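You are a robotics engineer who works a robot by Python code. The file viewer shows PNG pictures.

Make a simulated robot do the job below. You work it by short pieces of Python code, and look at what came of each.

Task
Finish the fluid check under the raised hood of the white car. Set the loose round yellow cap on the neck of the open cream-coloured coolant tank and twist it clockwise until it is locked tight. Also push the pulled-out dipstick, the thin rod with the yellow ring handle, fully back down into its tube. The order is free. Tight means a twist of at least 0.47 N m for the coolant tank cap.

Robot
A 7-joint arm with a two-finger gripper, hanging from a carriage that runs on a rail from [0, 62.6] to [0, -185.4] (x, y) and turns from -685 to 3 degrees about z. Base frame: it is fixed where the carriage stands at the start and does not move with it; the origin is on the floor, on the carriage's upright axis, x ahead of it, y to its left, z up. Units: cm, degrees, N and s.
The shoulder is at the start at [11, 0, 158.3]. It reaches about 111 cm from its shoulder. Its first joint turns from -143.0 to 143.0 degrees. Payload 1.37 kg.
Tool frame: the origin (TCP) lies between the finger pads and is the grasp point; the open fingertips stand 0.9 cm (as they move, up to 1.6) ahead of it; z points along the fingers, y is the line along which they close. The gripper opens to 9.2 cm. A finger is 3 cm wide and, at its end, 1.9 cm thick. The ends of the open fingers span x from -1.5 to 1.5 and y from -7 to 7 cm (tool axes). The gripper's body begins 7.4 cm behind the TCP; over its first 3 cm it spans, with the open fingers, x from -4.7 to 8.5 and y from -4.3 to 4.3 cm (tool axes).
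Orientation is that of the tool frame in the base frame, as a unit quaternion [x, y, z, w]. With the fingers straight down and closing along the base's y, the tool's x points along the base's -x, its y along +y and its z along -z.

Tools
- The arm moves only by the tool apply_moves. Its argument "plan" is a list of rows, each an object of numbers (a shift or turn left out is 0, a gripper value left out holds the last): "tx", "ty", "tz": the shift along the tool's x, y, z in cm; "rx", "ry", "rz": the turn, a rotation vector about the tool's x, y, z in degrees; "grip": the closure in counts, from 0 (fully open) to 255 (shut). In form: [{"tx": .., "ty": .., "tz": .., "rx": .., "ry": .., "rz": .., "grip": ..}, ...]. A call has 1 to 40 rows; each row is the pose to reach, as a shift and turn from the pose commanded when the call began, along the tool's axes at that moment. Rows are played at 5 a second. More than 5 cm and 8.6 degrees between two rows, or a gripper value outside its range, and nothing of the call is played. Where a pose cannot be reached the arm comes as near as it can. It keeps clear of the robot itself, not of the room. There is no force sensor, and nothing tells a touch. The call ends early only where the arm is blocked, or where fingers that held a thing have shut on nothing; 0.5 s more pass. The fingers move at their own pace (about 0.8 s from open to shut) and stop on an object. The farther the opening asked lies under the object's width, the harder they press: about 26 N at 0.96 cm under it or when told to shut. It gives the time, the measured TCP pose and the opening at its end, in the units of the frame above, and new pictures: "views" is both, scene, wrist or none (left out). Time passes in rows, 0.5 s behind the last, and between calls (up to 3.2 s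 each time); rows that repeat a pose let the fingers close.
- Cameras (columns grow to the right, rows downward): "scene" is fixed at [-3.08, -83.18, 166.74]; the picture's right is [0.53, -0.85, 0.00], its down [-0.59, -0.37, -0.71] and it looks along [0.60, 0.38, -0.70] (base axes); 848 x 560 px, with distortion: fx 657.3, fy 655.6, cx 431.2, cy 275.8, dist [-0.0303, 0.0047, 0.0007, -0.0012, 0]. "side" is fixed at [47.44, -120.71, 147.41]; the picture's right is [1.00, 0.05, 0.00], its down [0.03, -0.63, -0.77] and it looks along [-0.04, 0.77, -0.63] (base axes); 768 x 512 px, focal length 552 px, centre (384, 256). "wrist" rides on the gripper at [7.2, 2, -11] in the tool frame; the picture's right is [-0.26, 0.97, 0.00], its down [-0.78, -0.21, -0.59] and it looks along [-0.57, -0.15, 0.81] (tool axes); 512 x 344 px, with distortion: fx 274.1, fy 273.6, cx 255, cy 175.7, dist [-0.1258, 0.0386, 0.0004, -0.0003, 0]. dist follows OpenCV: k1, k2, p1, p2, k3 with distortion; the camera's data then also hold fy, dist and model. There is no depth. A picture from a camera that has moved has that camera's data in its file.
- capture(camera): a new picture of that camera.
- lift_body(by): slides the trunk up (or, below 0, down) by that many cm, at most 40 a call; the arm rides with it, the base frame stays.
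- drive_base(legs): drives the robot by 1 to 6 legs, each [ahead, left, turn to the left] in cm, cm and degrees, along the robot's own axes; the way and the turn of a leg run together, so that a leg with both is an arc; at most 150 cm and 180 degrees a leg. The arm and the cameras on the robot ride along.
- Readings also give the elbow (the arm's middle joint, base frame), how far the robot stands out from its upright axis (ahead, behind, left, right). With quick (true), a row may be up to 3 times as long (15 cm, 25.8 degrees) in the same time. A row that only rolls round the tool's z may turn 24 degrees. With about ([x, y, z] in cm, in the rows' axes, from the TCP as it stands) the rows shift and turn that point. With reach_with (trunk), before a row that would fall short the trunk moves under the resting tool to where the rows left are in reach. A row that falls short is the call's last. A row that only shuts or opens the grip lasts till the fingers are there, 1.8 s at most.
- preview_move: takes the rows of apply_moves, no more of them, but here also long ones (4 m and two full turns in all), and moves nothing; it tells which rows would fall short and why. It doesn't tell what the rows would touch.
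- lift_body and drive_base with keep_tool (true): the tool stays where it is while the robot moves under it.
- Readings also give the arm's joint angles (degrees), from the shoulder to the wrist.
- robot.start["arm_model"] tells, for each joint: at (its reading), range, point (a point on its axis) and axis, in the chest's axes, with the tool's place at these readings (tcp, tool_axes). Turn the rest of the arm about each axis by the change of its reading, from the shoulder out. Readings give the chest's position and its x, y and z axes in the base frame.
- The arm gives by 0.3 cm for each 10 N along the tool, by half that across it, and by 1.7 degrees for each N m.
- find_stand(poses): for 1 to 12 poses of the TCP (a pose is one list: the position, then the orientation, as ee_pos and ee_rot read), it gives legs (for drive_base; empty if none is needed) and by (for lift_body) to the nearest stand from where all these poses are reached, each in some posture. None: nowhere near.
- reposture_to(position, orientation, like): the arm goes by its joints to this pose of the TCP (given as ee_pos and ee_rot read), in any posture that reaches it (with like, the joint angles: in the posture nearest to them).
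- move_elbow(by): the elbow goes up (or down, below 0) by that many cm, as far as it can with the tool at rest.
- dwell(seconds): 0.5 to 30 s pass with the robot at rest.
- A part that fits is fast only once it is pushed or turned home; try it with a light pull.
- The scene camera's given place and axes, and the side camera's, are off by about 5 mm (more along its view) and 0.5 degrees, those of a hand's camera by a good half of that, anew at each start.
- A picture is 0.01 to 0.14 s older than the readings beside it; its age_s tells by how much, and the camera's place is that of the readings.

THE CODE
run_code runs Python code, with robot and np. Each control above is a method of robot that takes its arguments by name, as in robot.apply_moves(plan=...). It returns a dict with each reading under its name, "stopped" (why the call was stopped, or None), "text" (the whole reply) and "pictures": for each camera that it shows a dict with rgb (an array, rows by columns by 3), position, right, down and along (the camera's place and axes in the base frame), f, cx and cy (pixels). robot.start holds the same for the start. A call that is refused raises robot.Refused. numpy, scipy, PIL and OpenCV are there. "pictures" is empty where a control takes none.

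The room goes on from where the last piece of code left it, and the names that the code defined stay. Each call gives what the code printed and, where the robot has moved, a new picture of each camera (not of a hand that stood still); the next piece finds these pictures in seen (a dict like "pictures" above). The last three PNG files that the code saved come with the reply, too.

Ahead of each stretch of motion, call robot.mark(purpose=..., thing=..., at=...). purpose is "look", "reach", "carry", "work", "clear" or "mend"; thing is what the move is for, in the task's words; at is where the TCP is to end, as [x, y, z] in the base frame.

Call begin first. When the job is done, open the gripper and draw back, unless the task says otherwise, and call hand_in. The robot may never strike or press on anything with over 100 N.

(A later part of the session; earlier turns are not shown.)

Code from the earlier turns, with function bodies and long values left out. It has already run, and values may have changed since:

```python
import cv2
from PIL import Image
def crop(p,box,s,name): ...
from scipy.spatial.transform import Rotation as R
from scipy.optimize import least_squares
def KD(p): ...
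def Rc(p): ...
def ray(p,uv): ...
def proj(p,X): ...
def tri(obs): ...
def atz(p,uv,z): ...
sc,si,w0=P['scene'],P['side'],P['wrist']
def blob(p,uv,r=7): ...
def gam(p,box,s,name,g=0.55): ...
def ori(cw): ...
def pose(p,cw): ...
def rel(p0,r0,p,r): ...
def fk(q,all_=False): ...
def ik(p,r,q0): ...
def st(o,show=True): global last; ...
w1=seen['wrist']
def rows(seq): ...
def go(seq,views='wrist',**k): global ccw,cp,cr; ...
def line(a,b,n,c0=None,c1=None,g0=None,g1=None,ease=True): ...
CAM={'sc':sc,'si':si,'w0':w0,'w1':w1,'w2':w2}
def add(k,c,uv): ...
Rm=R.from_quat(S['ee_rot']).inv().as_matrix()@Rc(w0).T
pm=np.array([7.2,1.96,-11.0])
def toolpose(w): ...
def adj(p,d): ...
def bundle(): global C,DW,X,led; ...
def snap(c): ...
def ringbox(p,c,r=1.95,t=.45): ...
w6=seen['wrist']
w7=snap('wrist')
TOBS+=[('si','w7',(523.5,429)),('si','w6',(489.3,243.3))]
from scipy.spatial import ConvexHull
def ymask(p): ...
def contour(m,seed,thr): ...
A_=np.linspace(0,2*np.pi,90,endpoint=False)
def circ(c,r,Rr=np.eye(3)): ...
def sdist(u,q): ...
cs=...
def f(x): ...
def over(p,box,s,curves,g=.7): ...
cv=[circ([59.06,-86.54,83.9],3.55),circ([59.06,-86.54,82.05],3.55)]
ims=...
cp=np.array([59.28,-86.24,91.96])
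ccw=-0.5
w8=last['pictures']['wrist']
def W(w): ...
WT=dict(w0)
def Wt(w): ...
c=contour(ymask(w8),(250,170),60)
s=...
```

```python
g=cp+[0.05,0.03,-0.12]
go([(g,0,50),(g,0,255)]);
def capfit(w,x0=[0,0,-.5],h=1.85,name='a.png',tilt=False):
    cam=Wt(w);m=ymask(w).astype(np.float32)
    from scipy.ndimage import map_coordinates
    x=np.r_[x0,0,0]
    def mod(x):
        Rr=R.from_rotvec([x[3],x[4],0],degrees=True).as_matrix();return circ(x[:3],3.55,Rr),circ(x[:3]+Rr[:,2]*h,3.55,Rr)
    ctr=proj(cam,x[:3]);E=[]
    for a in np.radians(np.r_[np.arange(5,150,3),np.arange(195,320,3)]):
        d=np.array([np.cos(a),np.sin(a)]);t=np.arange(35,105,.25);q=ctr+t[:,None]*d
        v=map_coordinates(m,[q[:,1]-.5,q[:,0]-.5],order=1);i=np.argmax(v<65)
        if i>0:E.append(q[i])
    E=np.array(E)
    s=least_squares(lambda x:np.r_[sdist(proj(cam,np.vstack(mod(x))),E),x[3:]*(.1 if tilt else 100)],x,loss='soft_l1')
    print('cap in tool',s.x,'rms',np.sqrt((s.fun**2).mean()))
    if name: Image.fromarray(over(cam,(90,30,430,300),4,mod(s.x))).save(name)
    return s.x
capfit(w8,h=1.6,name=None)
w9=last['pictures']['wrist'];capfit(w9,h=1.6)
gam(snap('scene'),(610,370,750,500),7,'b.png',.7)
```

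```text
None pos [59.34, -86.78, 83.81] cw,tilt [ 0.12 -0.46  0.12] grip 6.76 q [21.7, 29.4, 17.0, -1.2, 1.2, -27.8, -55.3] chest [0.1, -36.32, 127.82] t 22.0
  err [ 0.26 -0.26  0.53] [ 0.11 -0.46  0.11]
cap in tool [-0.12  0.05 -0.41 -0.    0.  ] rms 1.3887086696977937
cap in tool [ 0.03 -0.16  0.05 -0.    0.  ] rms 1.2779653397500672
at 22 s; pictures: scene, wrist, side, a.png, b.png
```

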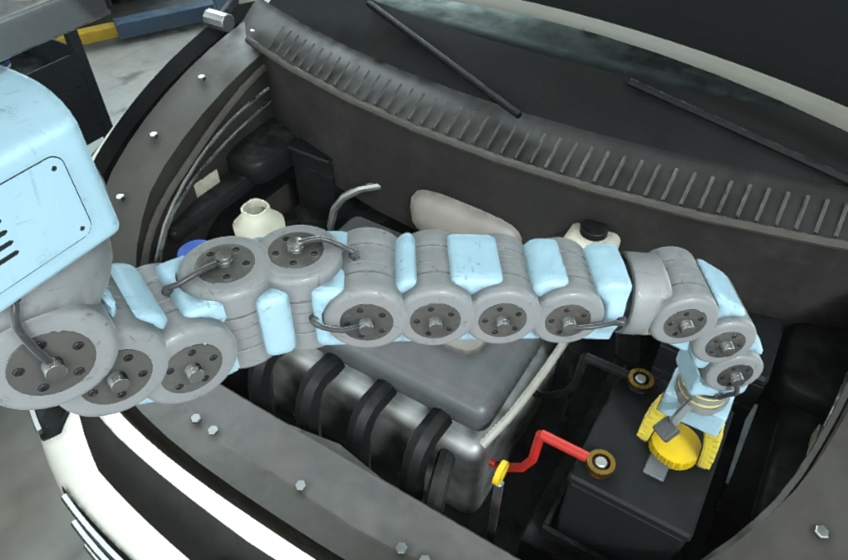

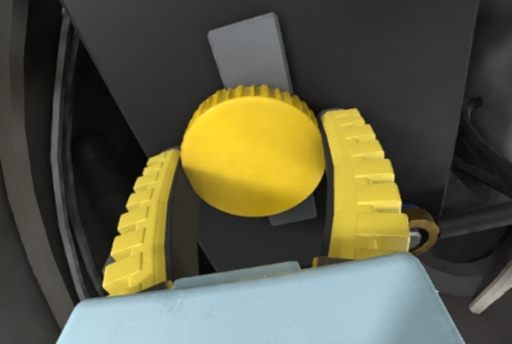

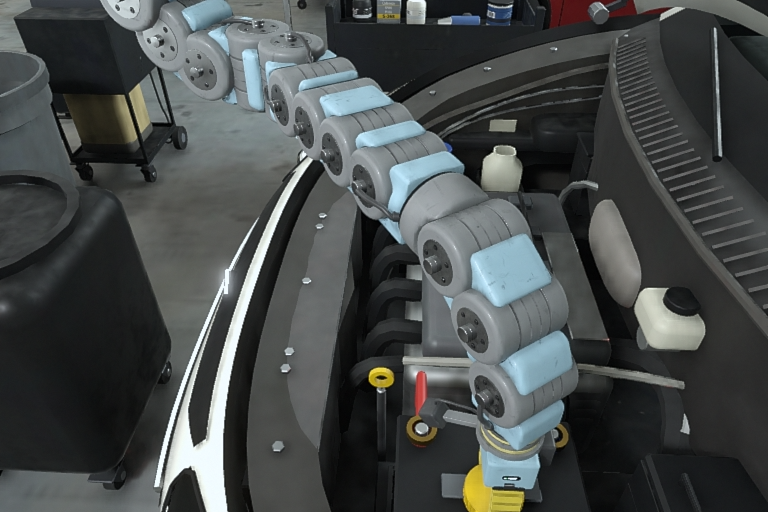

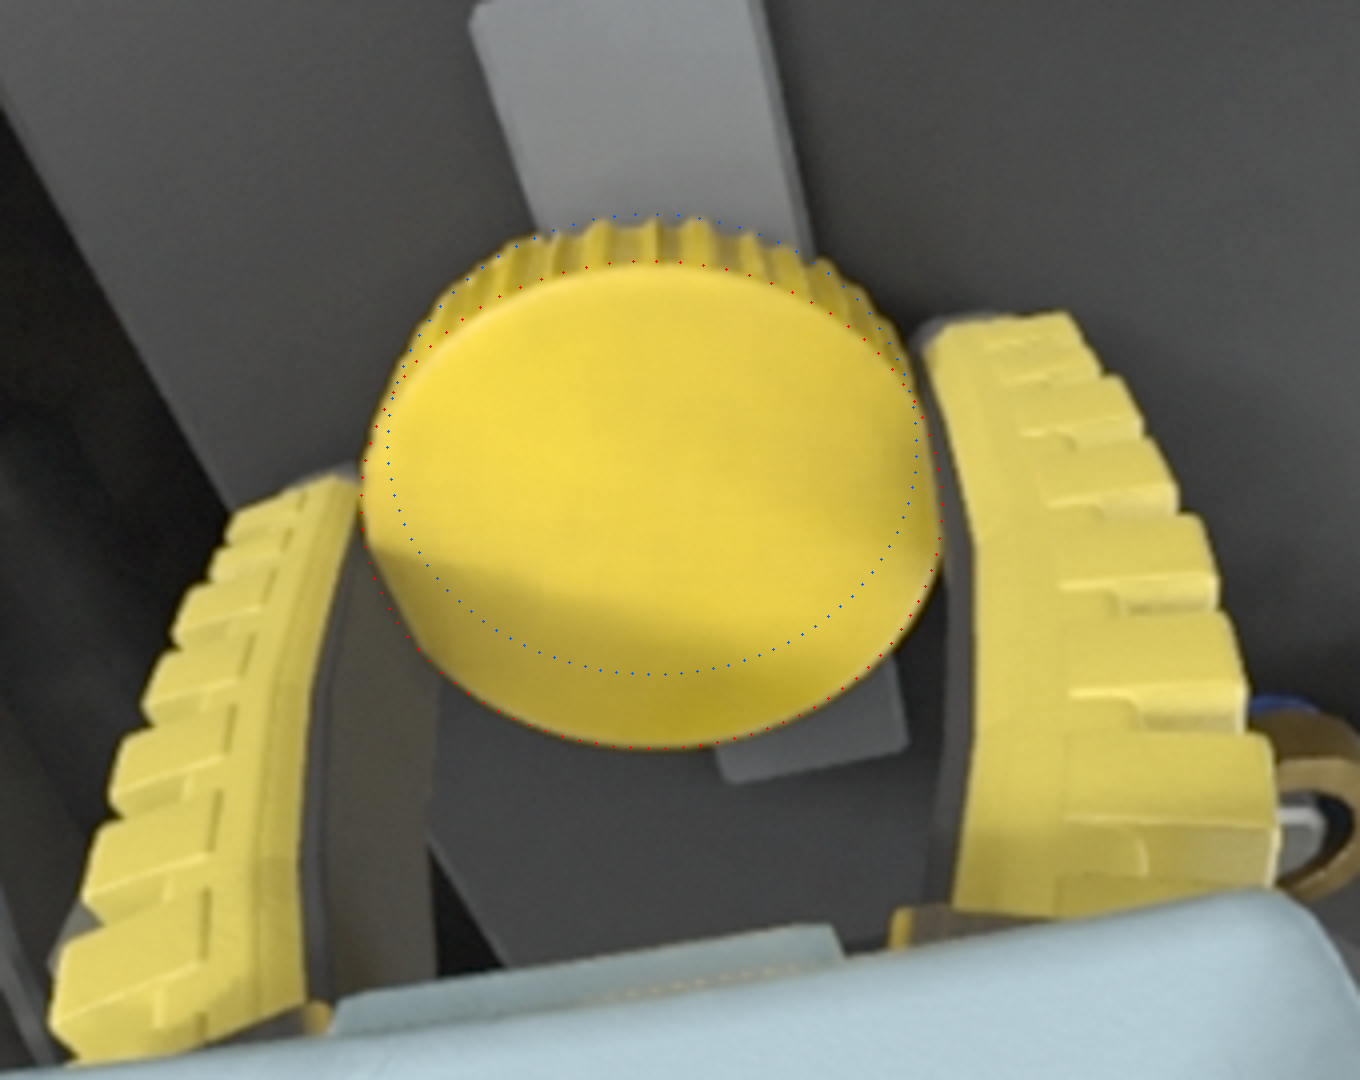

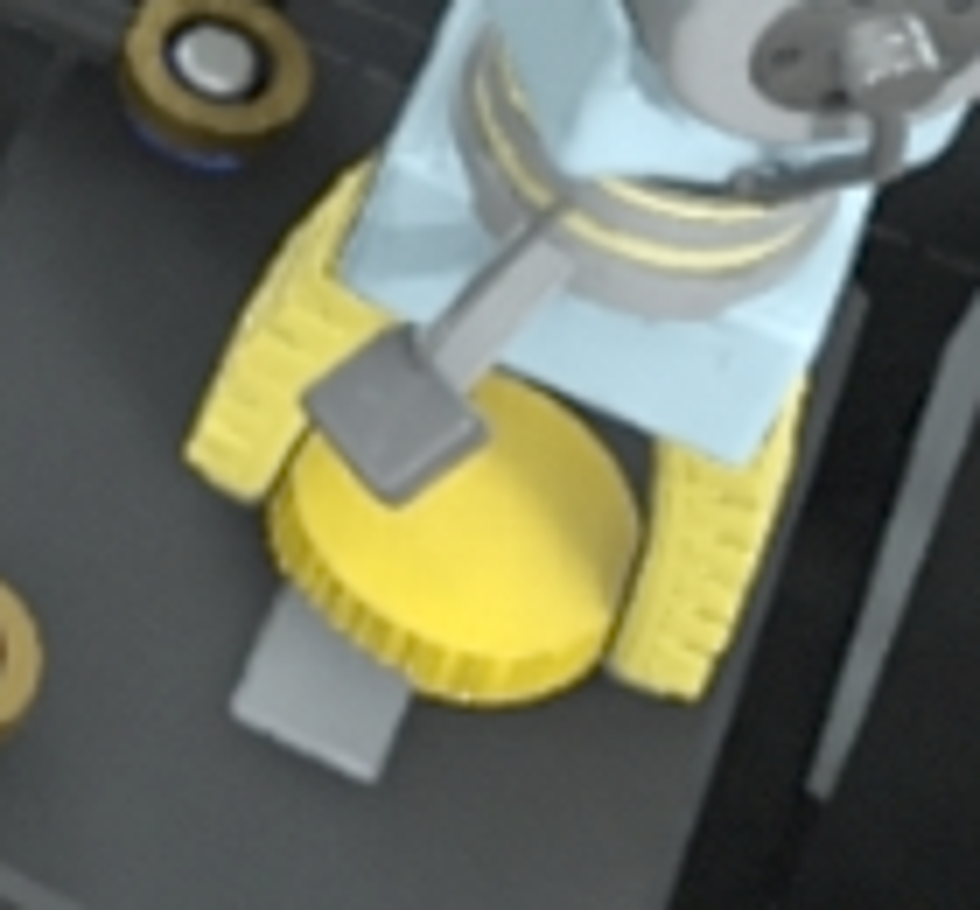

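```python
def match(side_pts,scene_poly):
    sp=np.array(scene_poly,float);dense=np.concatenate([np.linspace(a,b,60) for a,b in zip(sp[:-1],sp[1:])])
    for u in side_pts:
        rs=[tri([(C['si'],np.array(u,float)),(C['sc'],q)]) for q in dense]
        b=min(rs,key=lambda r:np.linalg.norm(r[1]));print(u,b[0],np.linalg.norm(b[1]).round(1))
print('cowl');match([(610,80),(625,140),(655,200),(700,265),(760,335)],[(247,40),(300,80),(350,105),(450,152),(540,185),(650,220),(750,243),(848,258)])
print('hood');match([(690,12),(720,20),(760,38)],[(290,0),(400,2),(580,28),(700,62),(848,120)])
print('brake',tri([(C['si'],(650,335)),(C['sc'],(603,268))]),tri([(C['si'],(641,292)),(C['sc'],(563,240))]))
print('pad',tri([(C['si'],(608,200)),(C['sc'],(425,190))]))
print('oil',tri([(C['sc'],(160+762/5,170+492/5)),(C['si'],(400+348/6,120+370/6))]))
for yb in(-20,-22,-24):
    for z in (92,78):
        print(yb,z,ik(np.array([72,6.5-yb,z-127.9]),ori(-185),[-45,30,16,-1,0,-28,-160]))
```

```text
cowl
(610, 80) [93.55  6.79 97.84] 0.0
(625, 140) [ 88.47 -23.41  97.99] 0.1
(655, 200) [ 88.31 -42.38  96.93] 0.0
(700, 265) [ 90.42 -57.17  95.48] 0.2
(760, 335) [ 95.88 -67.14  91.73] 0.2
hood
(690, 12) [ 97.89 -11.97 118.04] 0.1
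(720, 20) [ 86.13 -46.22 126.37] 0.0
(760, 38) [ 88.11 -52.64 126.21] 0.4
brake (array([ 82.45, -65.59,  89.18]), [array([-0.58,  0.65]), array([-0.02, -0.7 ])]) (array([ 83.56, -57.49,  90.41]), [array([ 1.28, -1.5 ]), array([0.02, 1.65])])
pad (array([ 87.55, -26.37,  86.5 ]), [array([ 0.56, -0.7 ]), array([-0.02,  0.85])])
oil (array([ 57.88, -21.61,  86.61]), [array([-0.01, -0.55]), array([-0.29,  0.38])])
-20 92 (array([ -60.06,   37.  ,   26.52,   -6.63,  -17.19,  -25.71, -172.  ]), np.float64(0.10248740473983049))
-20 78 (array([ -46.06,   31.77,   16.27,   -8.03,   -3.22,  -20.79, -169.88]), np.float64(5.4061333219728025e-05))
-22 92 (array([ -57.56,   37.  ,   23.85,   -7.24,  -15.85,  -25.35, -169.26]), np.float64(0.0002043610522124092))
-22 78 (array([ -46.72,   30.81,   15.26,   -6.51,   -1.35,  -22.02, -168.23]), np.float64(4.6449542827703674e-05))
-24 92 (array([ -53.4 ,   37.  ,   19.96,   -8.04,  -13.79,  -24.89, -165.87]), np.float64(0.0001744820054983))
-24 78 (array([ -46.95,   29.59,   14.03,   -4.55,    0.61,  -23.57, -166.29]), np.float64(3.516167635460679e-05))
at 22 s; pictures: none, as the robot has not moved
```

```python
a=snap('scene');b=snap('side')
gam(a,(180,0,848,200),2,'a.png',.45);gam(b,(540,0,768,180),5,'b.png',.45)
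print(tri([(C['si'],(598,13)),(C['sc'],(218,18))]))
for u in [(400,2),(480,3),(580,25),(700,60),(848,118)]:
    print(u,[atz(C['sc'],u,z).round(0).tolist() for z in (100,110,120,130)])
for u in [(650,10),(690,12),(720,20),(760,38)]:
    print(u,[atz(C['si'],u,z).round(0).tolist() for z in (100,110,120,130)])
```

```text
(array([ 95.5 ,  33.15, 105.53]), [array([ 0.53, -0.83]), array([-0.03,  1.05])])
(400, 2) [[137.0, 12.0, 100.0], [116.0, -2.0, 110.0], [95.0, -17.0, 120.0], [74.0, -31.0, 130.0]]
(480, 3) [[147.0, -6.0, 100.0], [125.0, -17.0, 110.0], [102.0, -29.0, 120.0], [80.0, -40.0, 130.0]]
(580, 25) [[149.0, -32.0, 100.0], [126.0, -40.0, 110.0], [103.0, -48.0, 120.0], [80.0, -55.0, 130.0]]
(700, 60) [[146.0, -62.0, 100.0], [124.0, -65.0, 110.0], [101.0, -68.0, 120.0], [79.0, -71.0, 130.0]]
(848, 118) [[137.0, -94.0, 100.0], [116.0, -92.0, 110.0], [95.0, -91.0, 120.0], [74.0, -89.0, 130.0]]
(650, 10) [[118.0, 57.0, 100.0], [103.0, 19.0, 110.0], [88.0, -18.0, 120.0], [73.0, -56.0, 130.0]]
(690, 12) [[129.0, 55.0, 100.0], [112.0, 18.0, 110.0], [95.0, -19.0, 120.0], [77.0, -56.0, 130.0]]
(720, 20) [[134.0, 48.0, 100.0], [116.0, 12.0, 110.0], [98.0, -24.0, 120.0], [79.0, -59.0, 130.0]]
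(760, 38) [[138.0, 32.0, 100.0], [119.0, -0.0, 110.0], [100.0, -32.0, 120.0], [81.0, -65.0, 130.0]]
at 22 s; pictures: a.png, b.png
```

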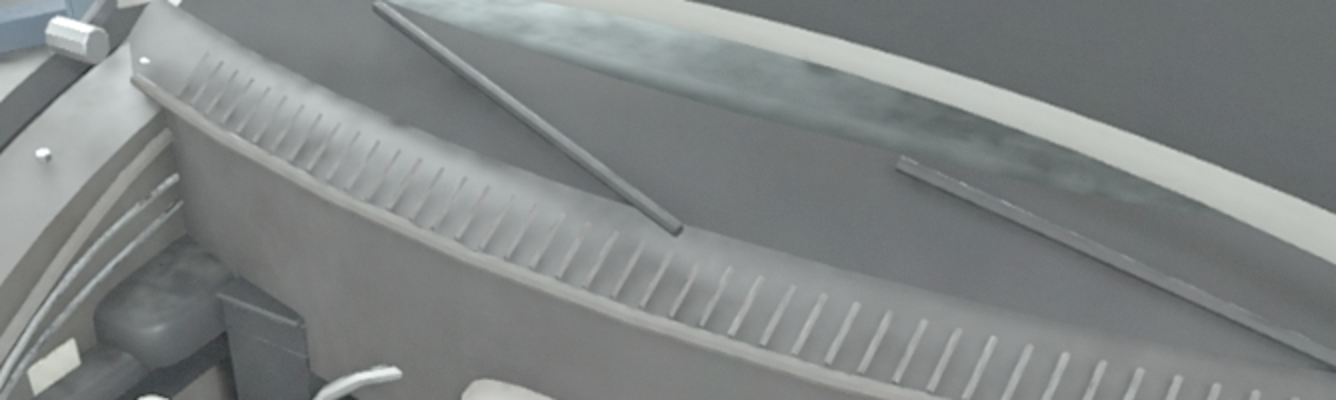

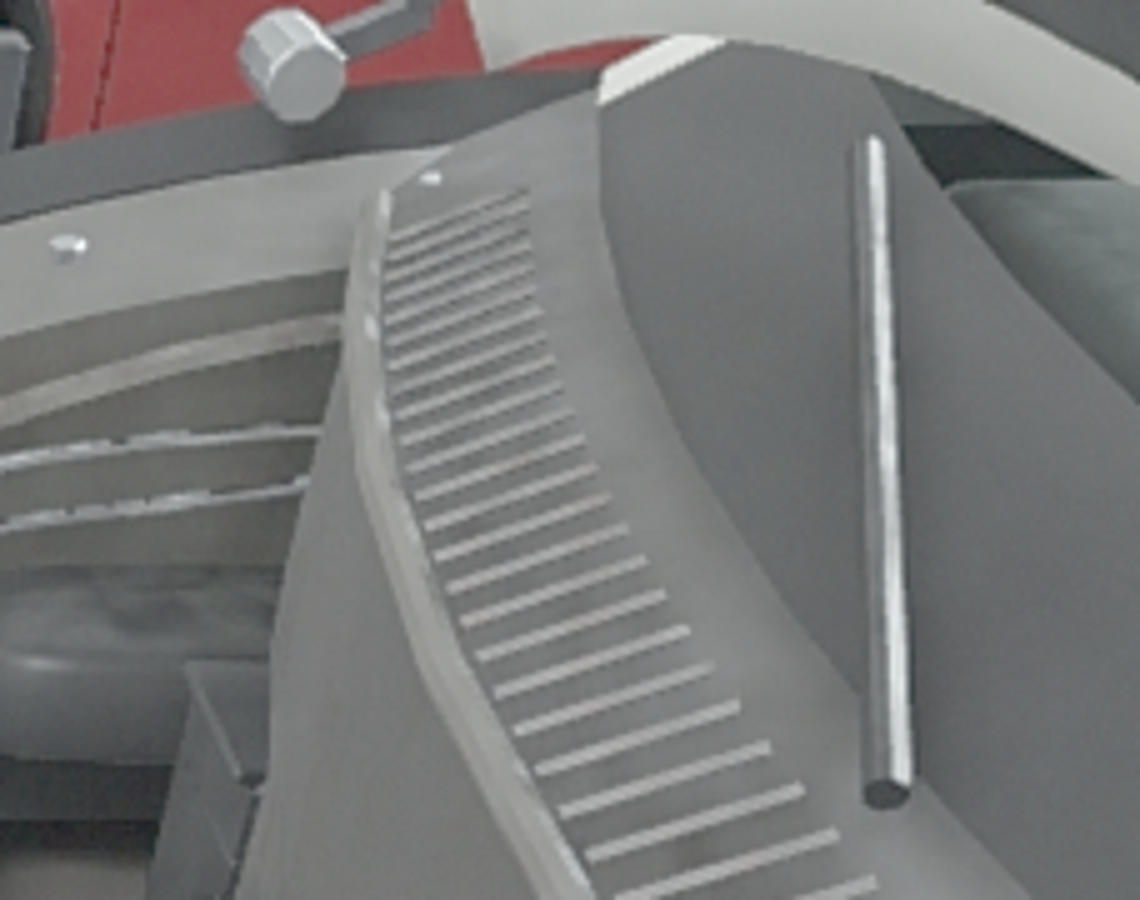

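```python
robot.mark(purpose='carry',thing='yellow cap',at=[72,6.5,80])
go(line(cp,cp+[0,0,9.7],6));
w10=last['pictures']['wrist'];capfit(w10,x0=[0,0,0],tilt=True)
gam(snap('scene'),(620,340,770,480),7,'b.png',.7)
```

```text
None pos [59.17, -86.46, 93.03] cw,tilt [ 0.11 -0.23  0.  ] grip 6.84 q [14.9, 32.2, 21.6, -0.5, -4.4, -30.9, -57.7] chest [-0.03, -36.32, 127.85] t 23.7
  err [0.09 0.06 0.05] [ 0.   -0.23  0.11]
cap in tool [ 0.06 -0.19 -0.11 -1.94  1.72] rms 0.38416588404715124
at 24 s; pictures: scene, wrist, side, a.png, b.png
```

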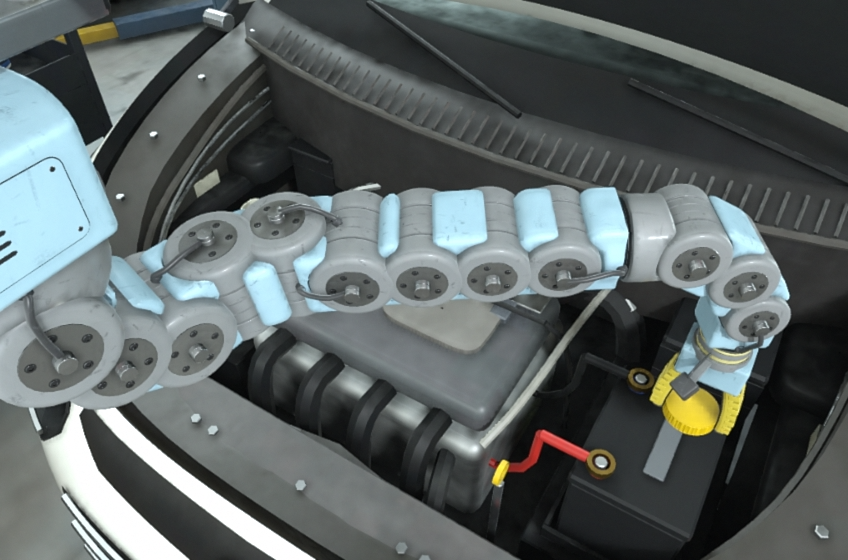

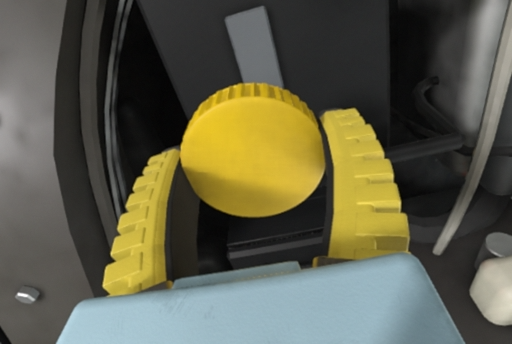

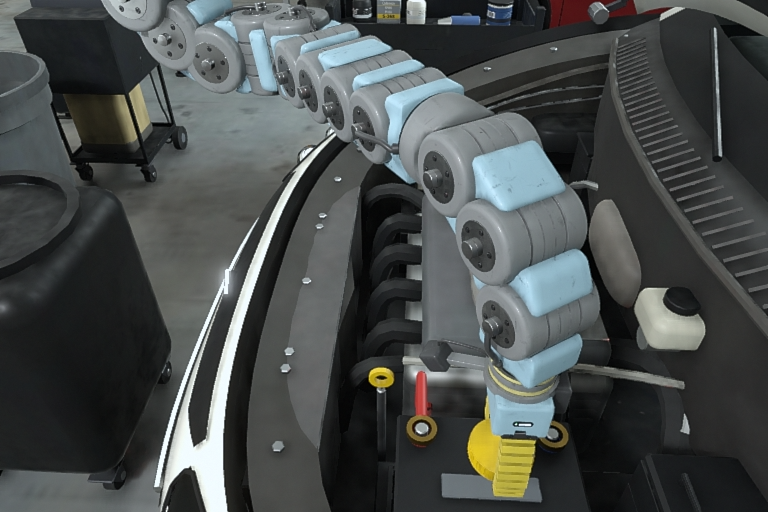

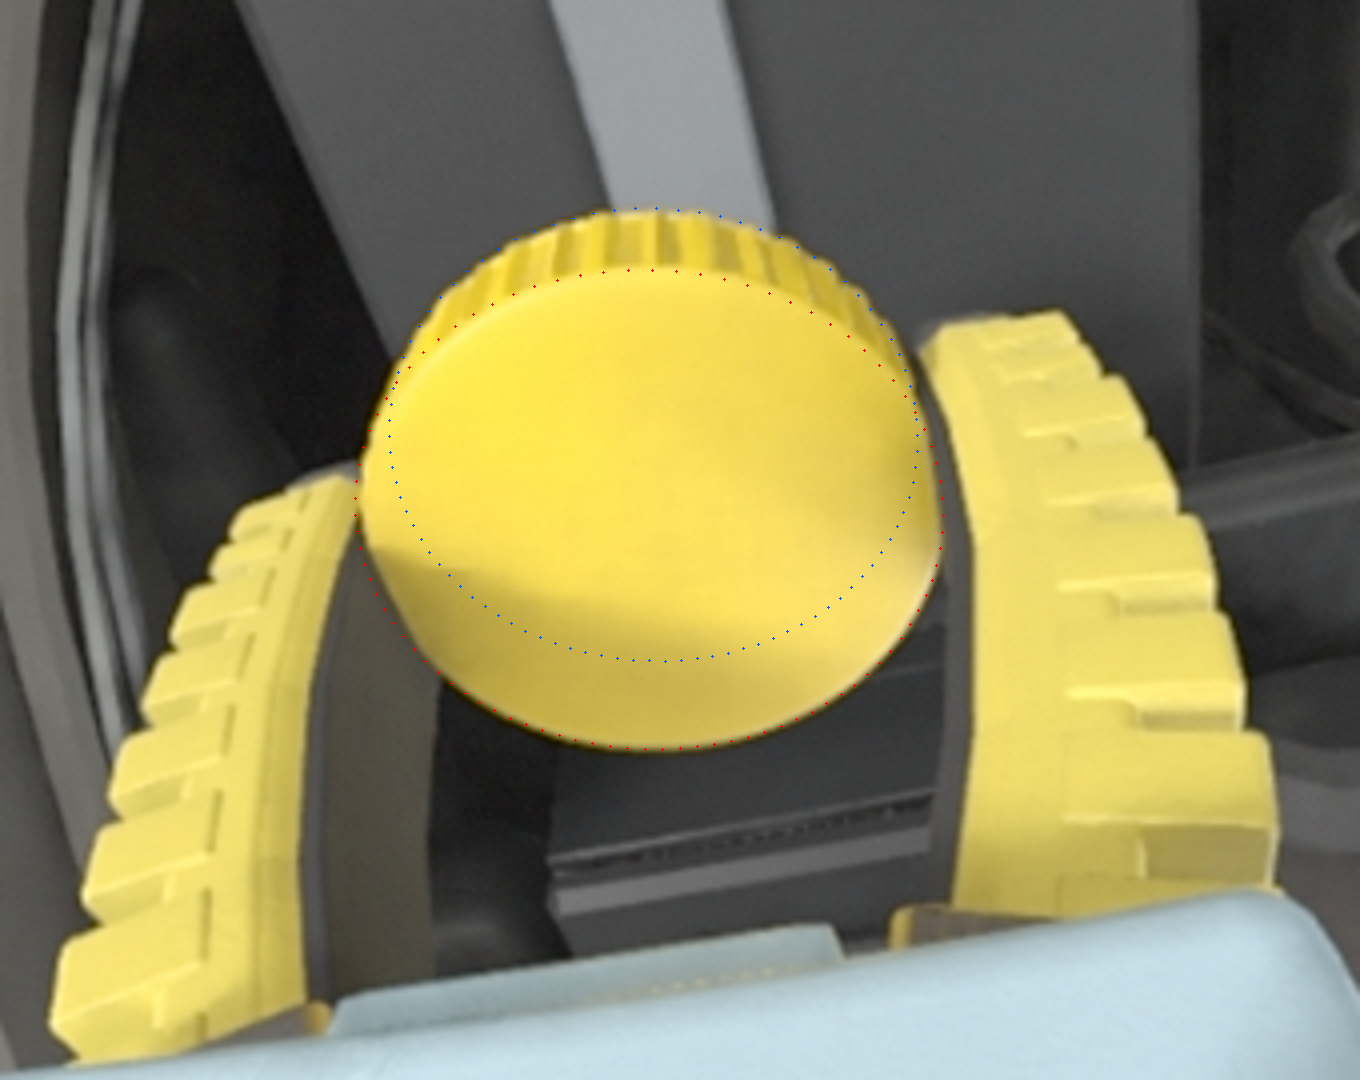

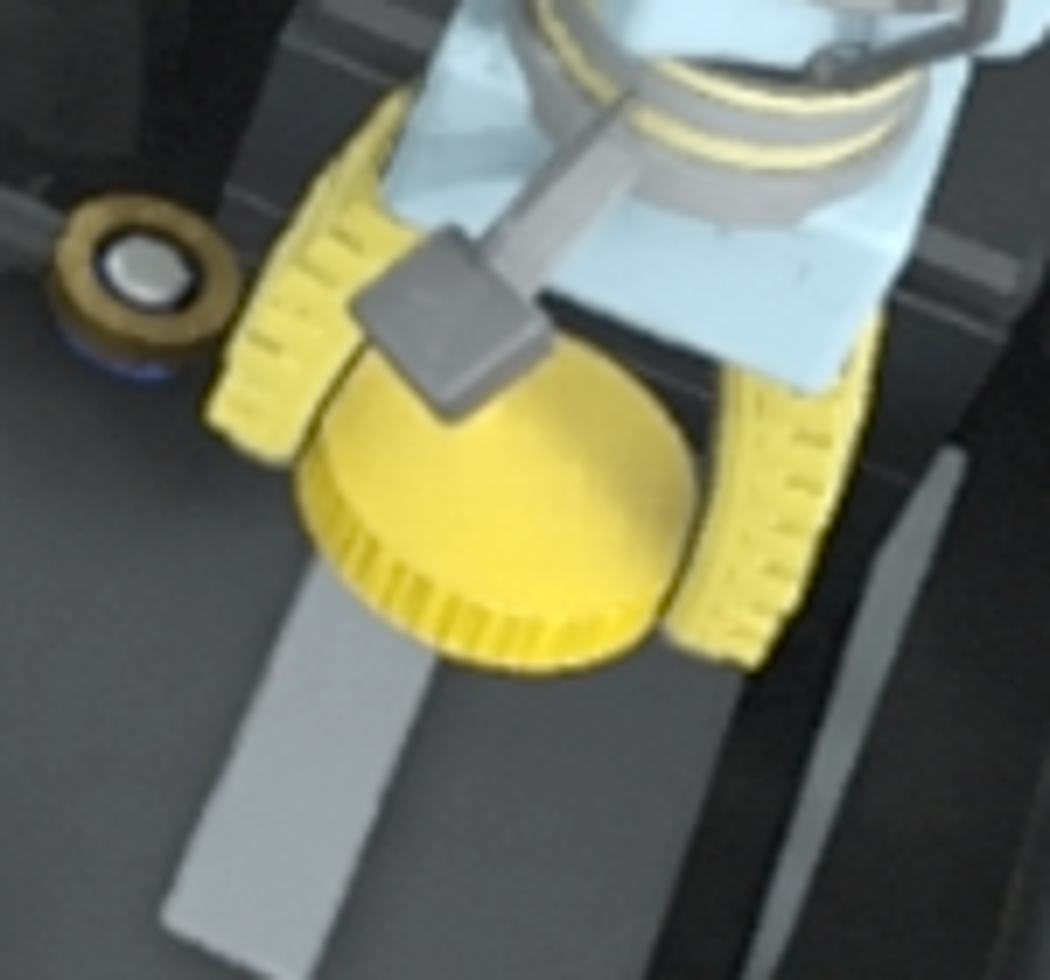

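```python
sc10=seen['scene'];si10=seen['side']
st(robot.drive_base(legs=[[0,72,0]]))
print(last['text'])
w11=snap('wrist');sc11=snap('scene');si11=snap('side');print(toolpose(w11)[0])
gam(w11,(0,0,512,344),3,'a.png',.8)
gam(sc11,(170,110,400,330),5,'b.png',.8);gam(si11,(390,70,560,230),6,'c.png',.8)
```

```text
None pos [58.24, -15.51, 93.01] cw,tilt [ 0.92 -0.34  0.12] grip 6.84 q [15.0, 32.2, 21.6, -0.5, -4.4, -30.9, -57.6] chest [0.11, 35.55, 127.7] t 27.6
time_s: 27.6
ee_pos: [58.24, -15.51, 93.01]
ee_rot: [0.008, 1.0, -0.001, 0.003]
grip_width: 6.84
joint angles: [15.0, 32.2, 21.6, -0.5, -4.4, -30.9, -57.6]
elbow: [46.37, 3.69, 122.75]
trunk travel left (down, up): [-19.5, 38.6]
robot x, y, heading: [-0.13, 35.7, -0.7]
stands out: [65.2, 14.0, 10.0, 57.3]
chest position: [0.11, 35.55, 127.7]
chest axes: [[1.0, -0.0091, 0.0003], [0.0091, 1.0, -0.0002], [-0.0003, 0.0002, 1.0]]
[ 58.28 -15.64  93.07]
at 28 s; pictures: scene, wrist, side, a.png, b.png, c.png
```

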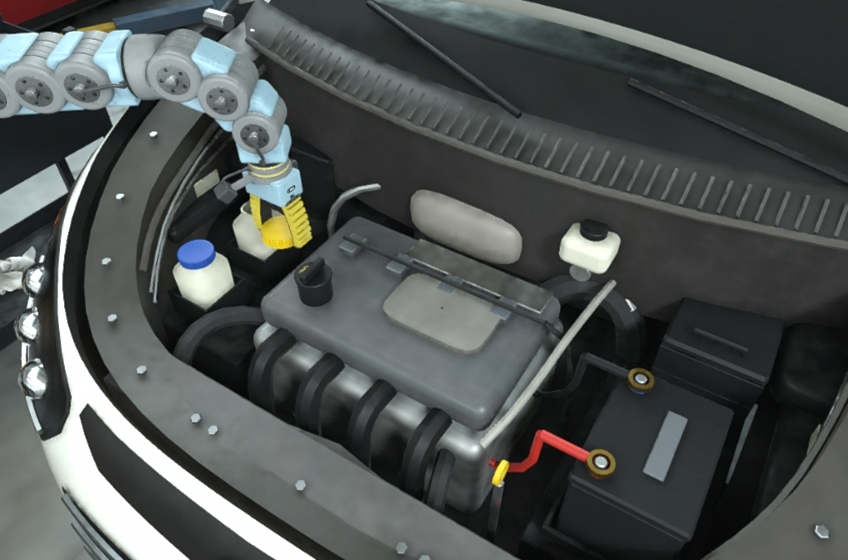

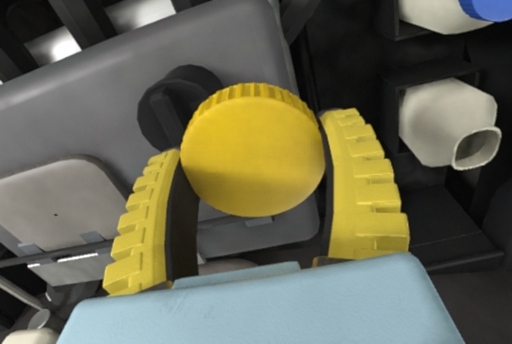

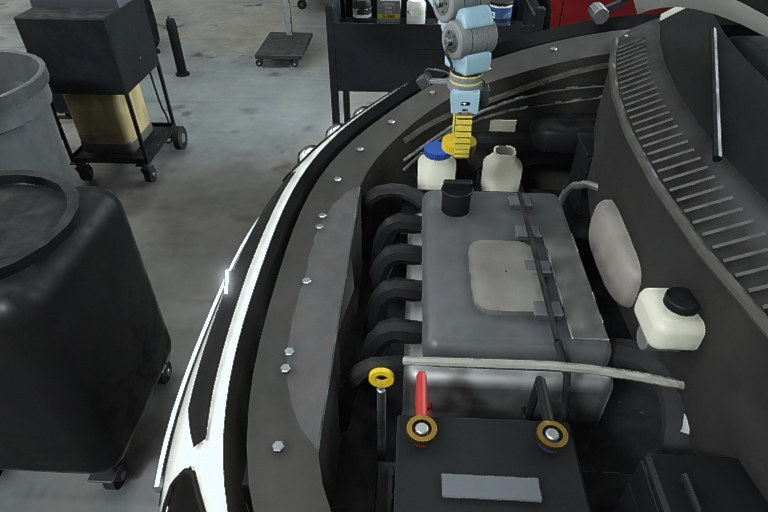

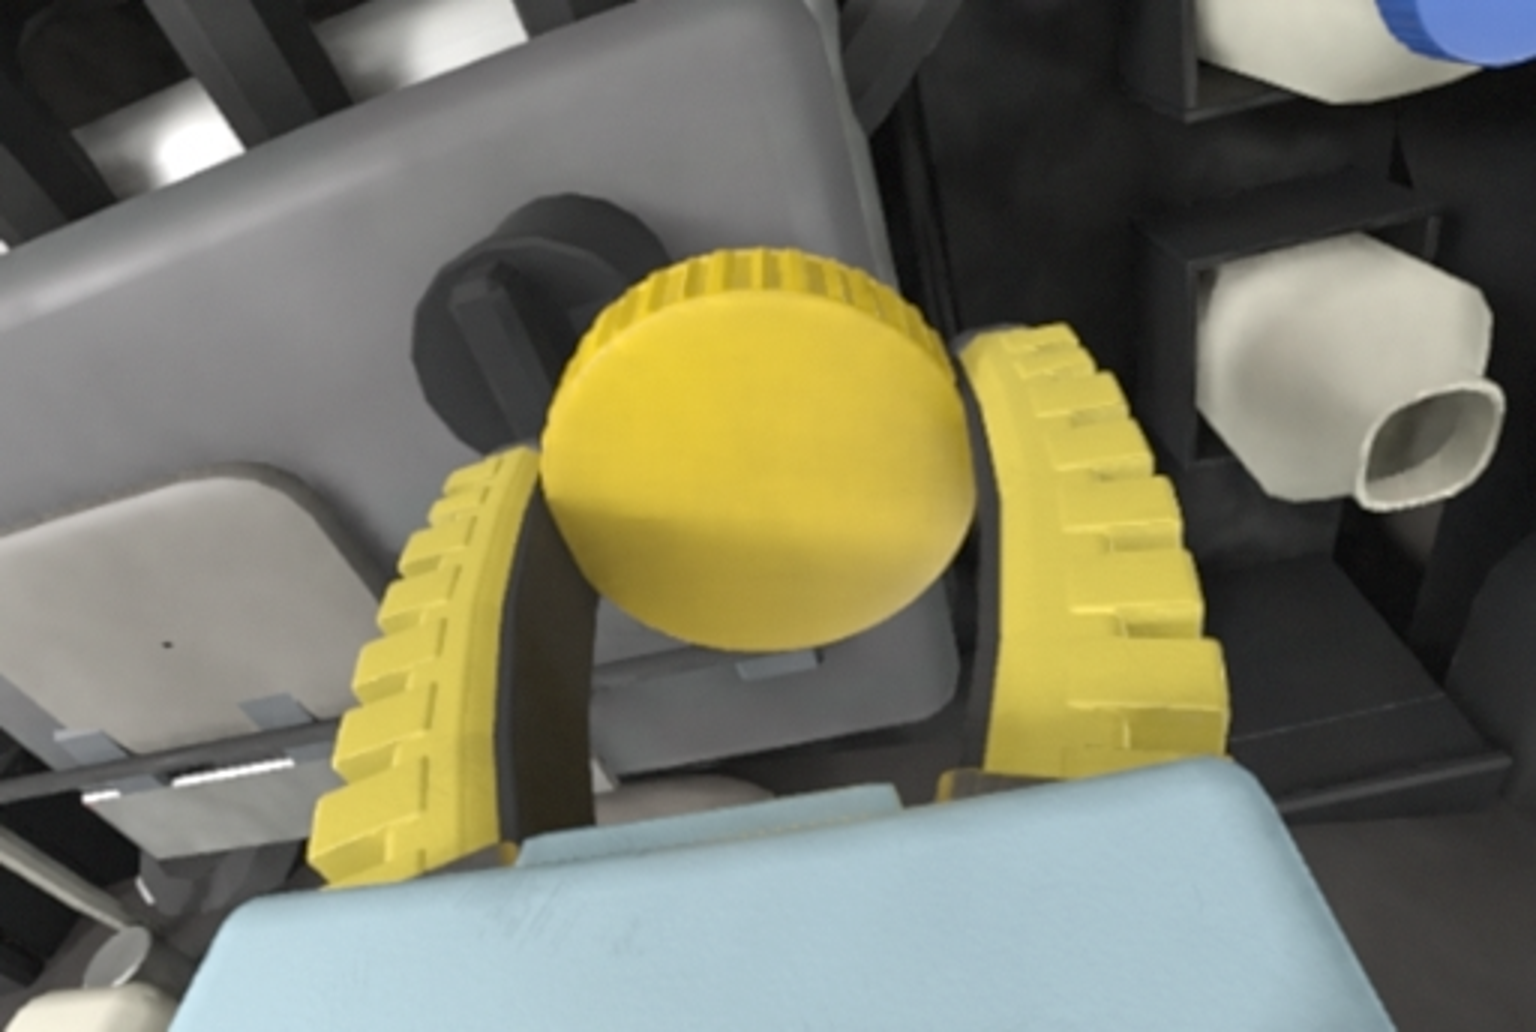

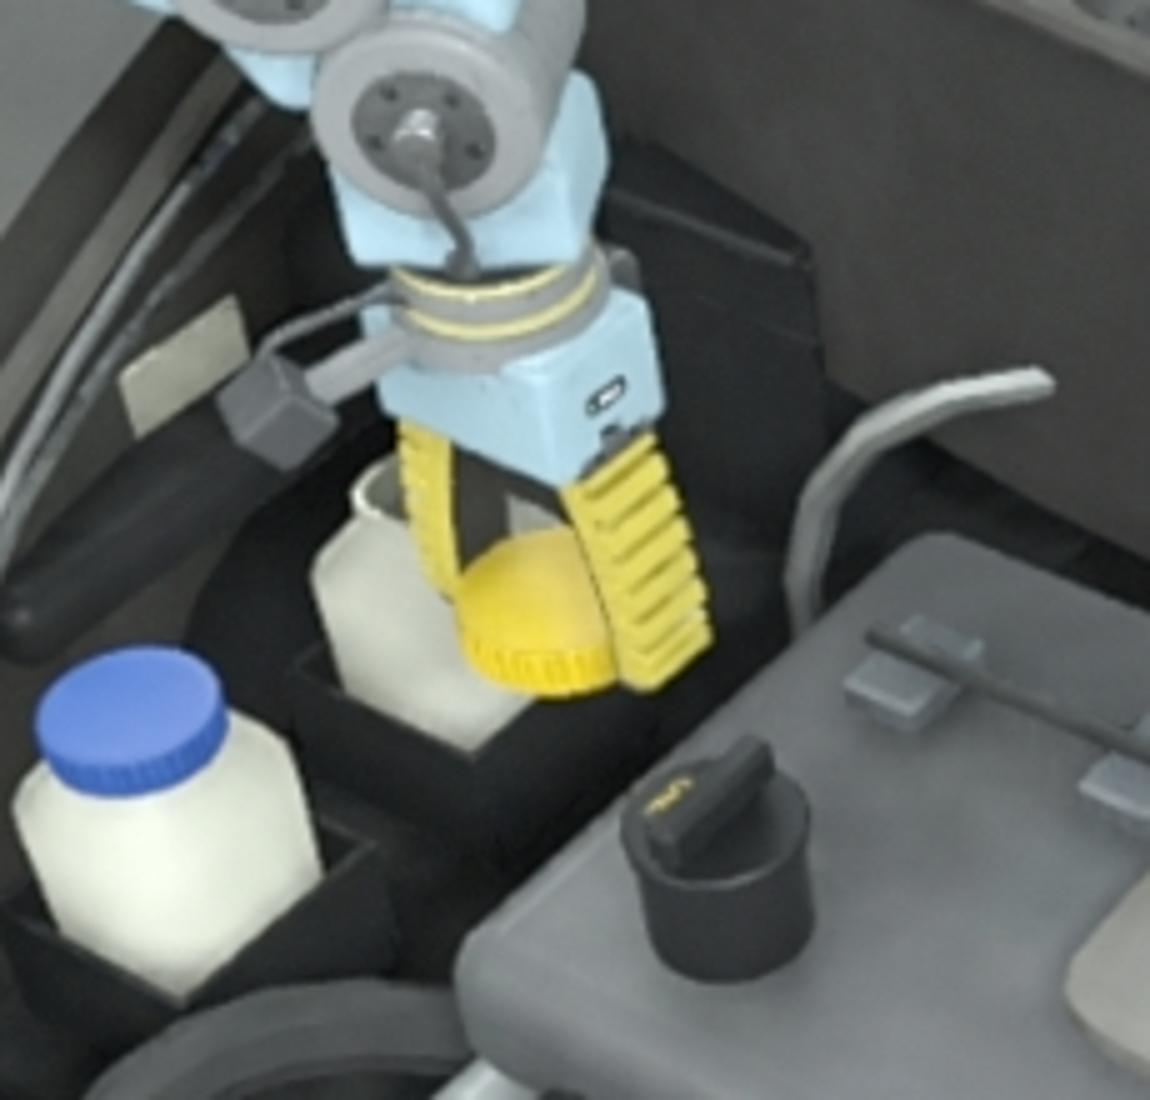

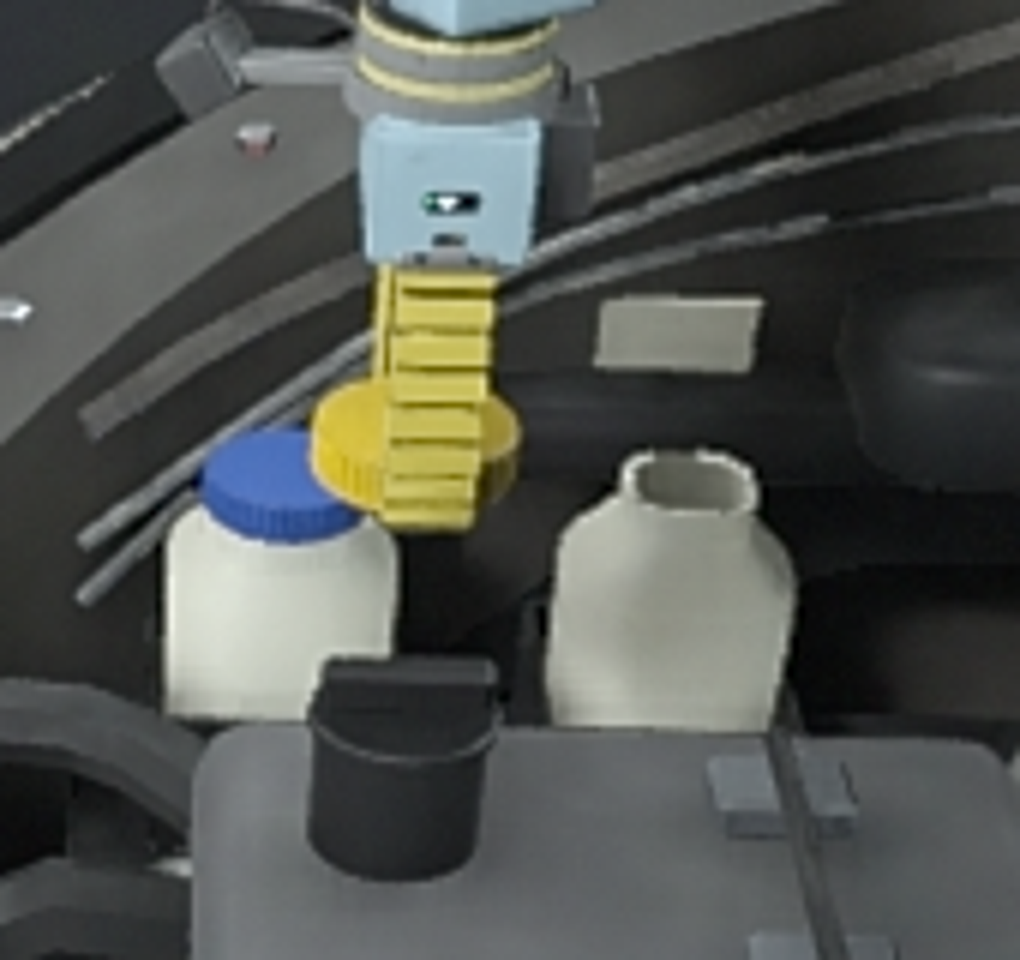

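```python
CAM.update(w11=w11)
add('dot','w11',(167/3,645/3));add('neck','w11',(477,148.3))
TOBS+=[('si','w11',(390+451/6,70+203/6)),('sc','w11',(170+606/5,110+396/5))]
bundle()
def sup(c,a,n=3.0):
    cs_,sn=np.cos(A_),np.sin(A_);r=a/(np.abs(cs_)**n+np.abs(sn)**n)**(1/n)
    return np.c_[r*cs_,r*sn,0*A_]+c
cv=[sup(X['neck'],2.75)]
ims=[over(C['sc'],(230,180,290,240),10,cv,1),over(C['si'],(475,125,535,185),10,cv,1),over(C['w11'],(447,118,507,178),10,cv,1)]
Image.fromarray(np.hstack(ims)).save('a.png')
```

```text
rms 0.6244843192673621 
 [[ 0.04 -0.13  0.61  0.23  0.53  0.06]
 [ 0.26  0.18 -0.09  0.02  0.   -0.01]
 [-0.12  0.02 -0.1  -0.04  0.13 -0.11]] 
led [ 0.01 -4.09 -9.97] tips [[1.41 5.37 0.28]
 [1.5  2.05 0.4 ]]
cap [ 59.06 -86.55  83.79] {'sc': [0.1, 0.4], 'si': [0.0, -0.2], 'w0': [0.1, 0.3]}
tpos [ 50.52 -78.73  83.91] {'sc': [0.2, 0.0], 'si': [-0.0, -0.1], 'w0': [0.3, -0.1], 'w1': [0.1, 0.0], 'w3': [-0.2, 0.0]}
tneg [ 67.46 -78.78  83.94] {'sc': [0.0, 0.1], 'si': [-0.4, 0.5], 'w0': [0.1, -0.1], 'w1': [0.4, 0.0], 'w2': [0.1, 0.7], 'w6': [-0.1, 0.0]}
ring [ 44.48 -66.54  93.58] {'sc': [0.4, -0.3], 'si': [-0.3, 0.2], 'w2': [-0.2, -0.2], 'w3': [0.3, 0.0]}
tube [ 44.51 -66.51  75.65] {'sc': [-0.3, -0.5], 'si': [-0.0, 0.3], 'w2': [-0.2, -0.2], 'w3': [0.0, 0.1]}
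neck [72.04  6.65 79.08] {'sc': [-0.3, 0.1], 'si': [-0.1, 0.3], 'w11': [-0.0, 0.2]}
blue [54.97  6.37 79.55] {'sc': [-0.0, -0.1], 'si': [-0.1, 0.1]}
dot [ 66.02 -43.54  81.42] {'sc': [0.4, -0.1], 'si': [-0.1, 0.2], 'w0': [0.2, -0.3], 'w1': [0.1, 0.1], 'w2': [0.2, 0.1], 'w6': [-0.1, 0.1], 'w11': [-0.0, -0.3]}
pipe_end [ 47.85 -61.63  77.21] {'sc': [-0.5, 1.3], 'si': [0.4, -0.9], 'w0': [-0.2, 0.3], 'w1': [0.0, 0.1], 'w2': [0.1, 0.2], 'w3': [-0.3, -0.1]}
strapA [ 53.06 -84.3   82.63] {'sc': [-0.0, -0.3], 'si': [0.2, 0.2], 'w0': [-0.3, -0.2], 'w1': [-0.2, -0.4], 'w2': [0.6, 0.3], 'w7': [-0.1, -0.1]}
strapB [ 53.11 -87.26  82.54] {'sc': [0.2, 0.3], 'si': [0.3, -0.2], 'w0': [0.2, 0.0], 'w1': [-0.2, -0.2], 'w2': [0.0, 0.1], 'w7': [0.0, -0.0]}
strapC [ 65.   -84.27  82.63] {'w7': [-0.2, 0.1], 'si': [-0.1, 0.1], 'sc': [-0.5, -0.3]}
strapD [ 64.96 -87.28  82.69] {'w7': [0.0, -0.2], 'si': [0.3, -0.5], 'sc': [0.6, 0.2], 'w6': [0.3, 0.1], 'w0': [-0.8, -0.6]}
Bat1 [ 70.56 -92.84  82.05] {'w7': [-0.1, -0.4], 'w6': [-0.0, 0.0], 'sc': [0.2, -0.5]}
Bat2 [ 47.49 -92.79  81.96] {'w1': [0.0, 1.2], 'w2': [-0.2, -0.4], 'sc': [-0.5, 0.2]}
at 28 s; pictures: a.png
```

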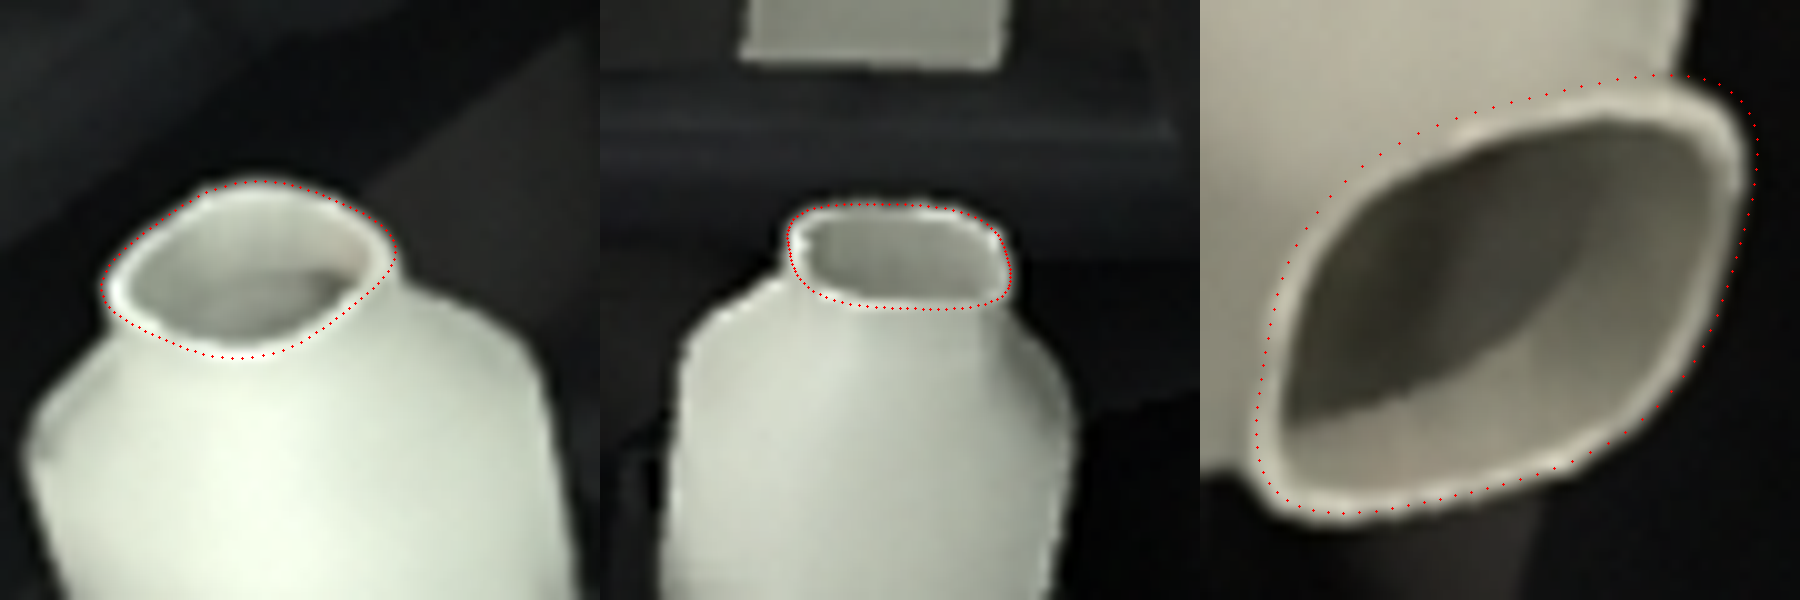

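```python
cp=np.array([58.2,-15.61,93.0]);ccw=0.85;cr=ori(ccw)
def trap(n,k=2.5):
    v=np.minimum(1,np.minimum(np.arange(1,n+1),np.arange(n,0,-1))/k);return np.cumsum(v)/v.sum()
off=np.array([0.03,-0.17,0])
N=np.array([72.08,6.63,79.1])
def tcp(c,z): return np.r_[(N-ori(c).apply(off))[:2],z]
e=tcp(-133,87);seq=[]
for s in trap(18):
    p=cp+(e-cp)*s;p[2]=cp[2]+(e[2]-cp[2])*s**2.5
    seq.append((p,ccw+(-133-ccw)*s,None))
print(robot.preview_move(plan=rows(seq+[(tcp(-133,78.8),-133)]))['text'])
go(seq);
w12=last['pictures']['wrist'];print(toolpose(w12)[0])
sc12=snap('scene');si12=snap('side')
Image.fromarray(over(W(w12),(0,0,512,344),3,[sup(N,2.7)],.9)).save('a.png')
gam(sc12,(180,100,340,270),6,'b.png',.8);gam(si12,(430,50,590,210),6,'c.png',.8)
```

```text
every row is in reach
None pos [72.18, 6.57, 87.04] cw,tilt [-132.71   -0.27    0.24] grip 6.84 q [-0.6, 35.9, 19.2, -9.1, -11.7, -22.5, -165.2] chest [-0.13, 35.56, 127.7] t 31.9
  err [0.24 0.03 0.04] [0.03 0.36 0.29]
[72.09  6.58 87.02]
at 32 s; pictures: scene, wrist, side, a.png, b.png, c.png
```

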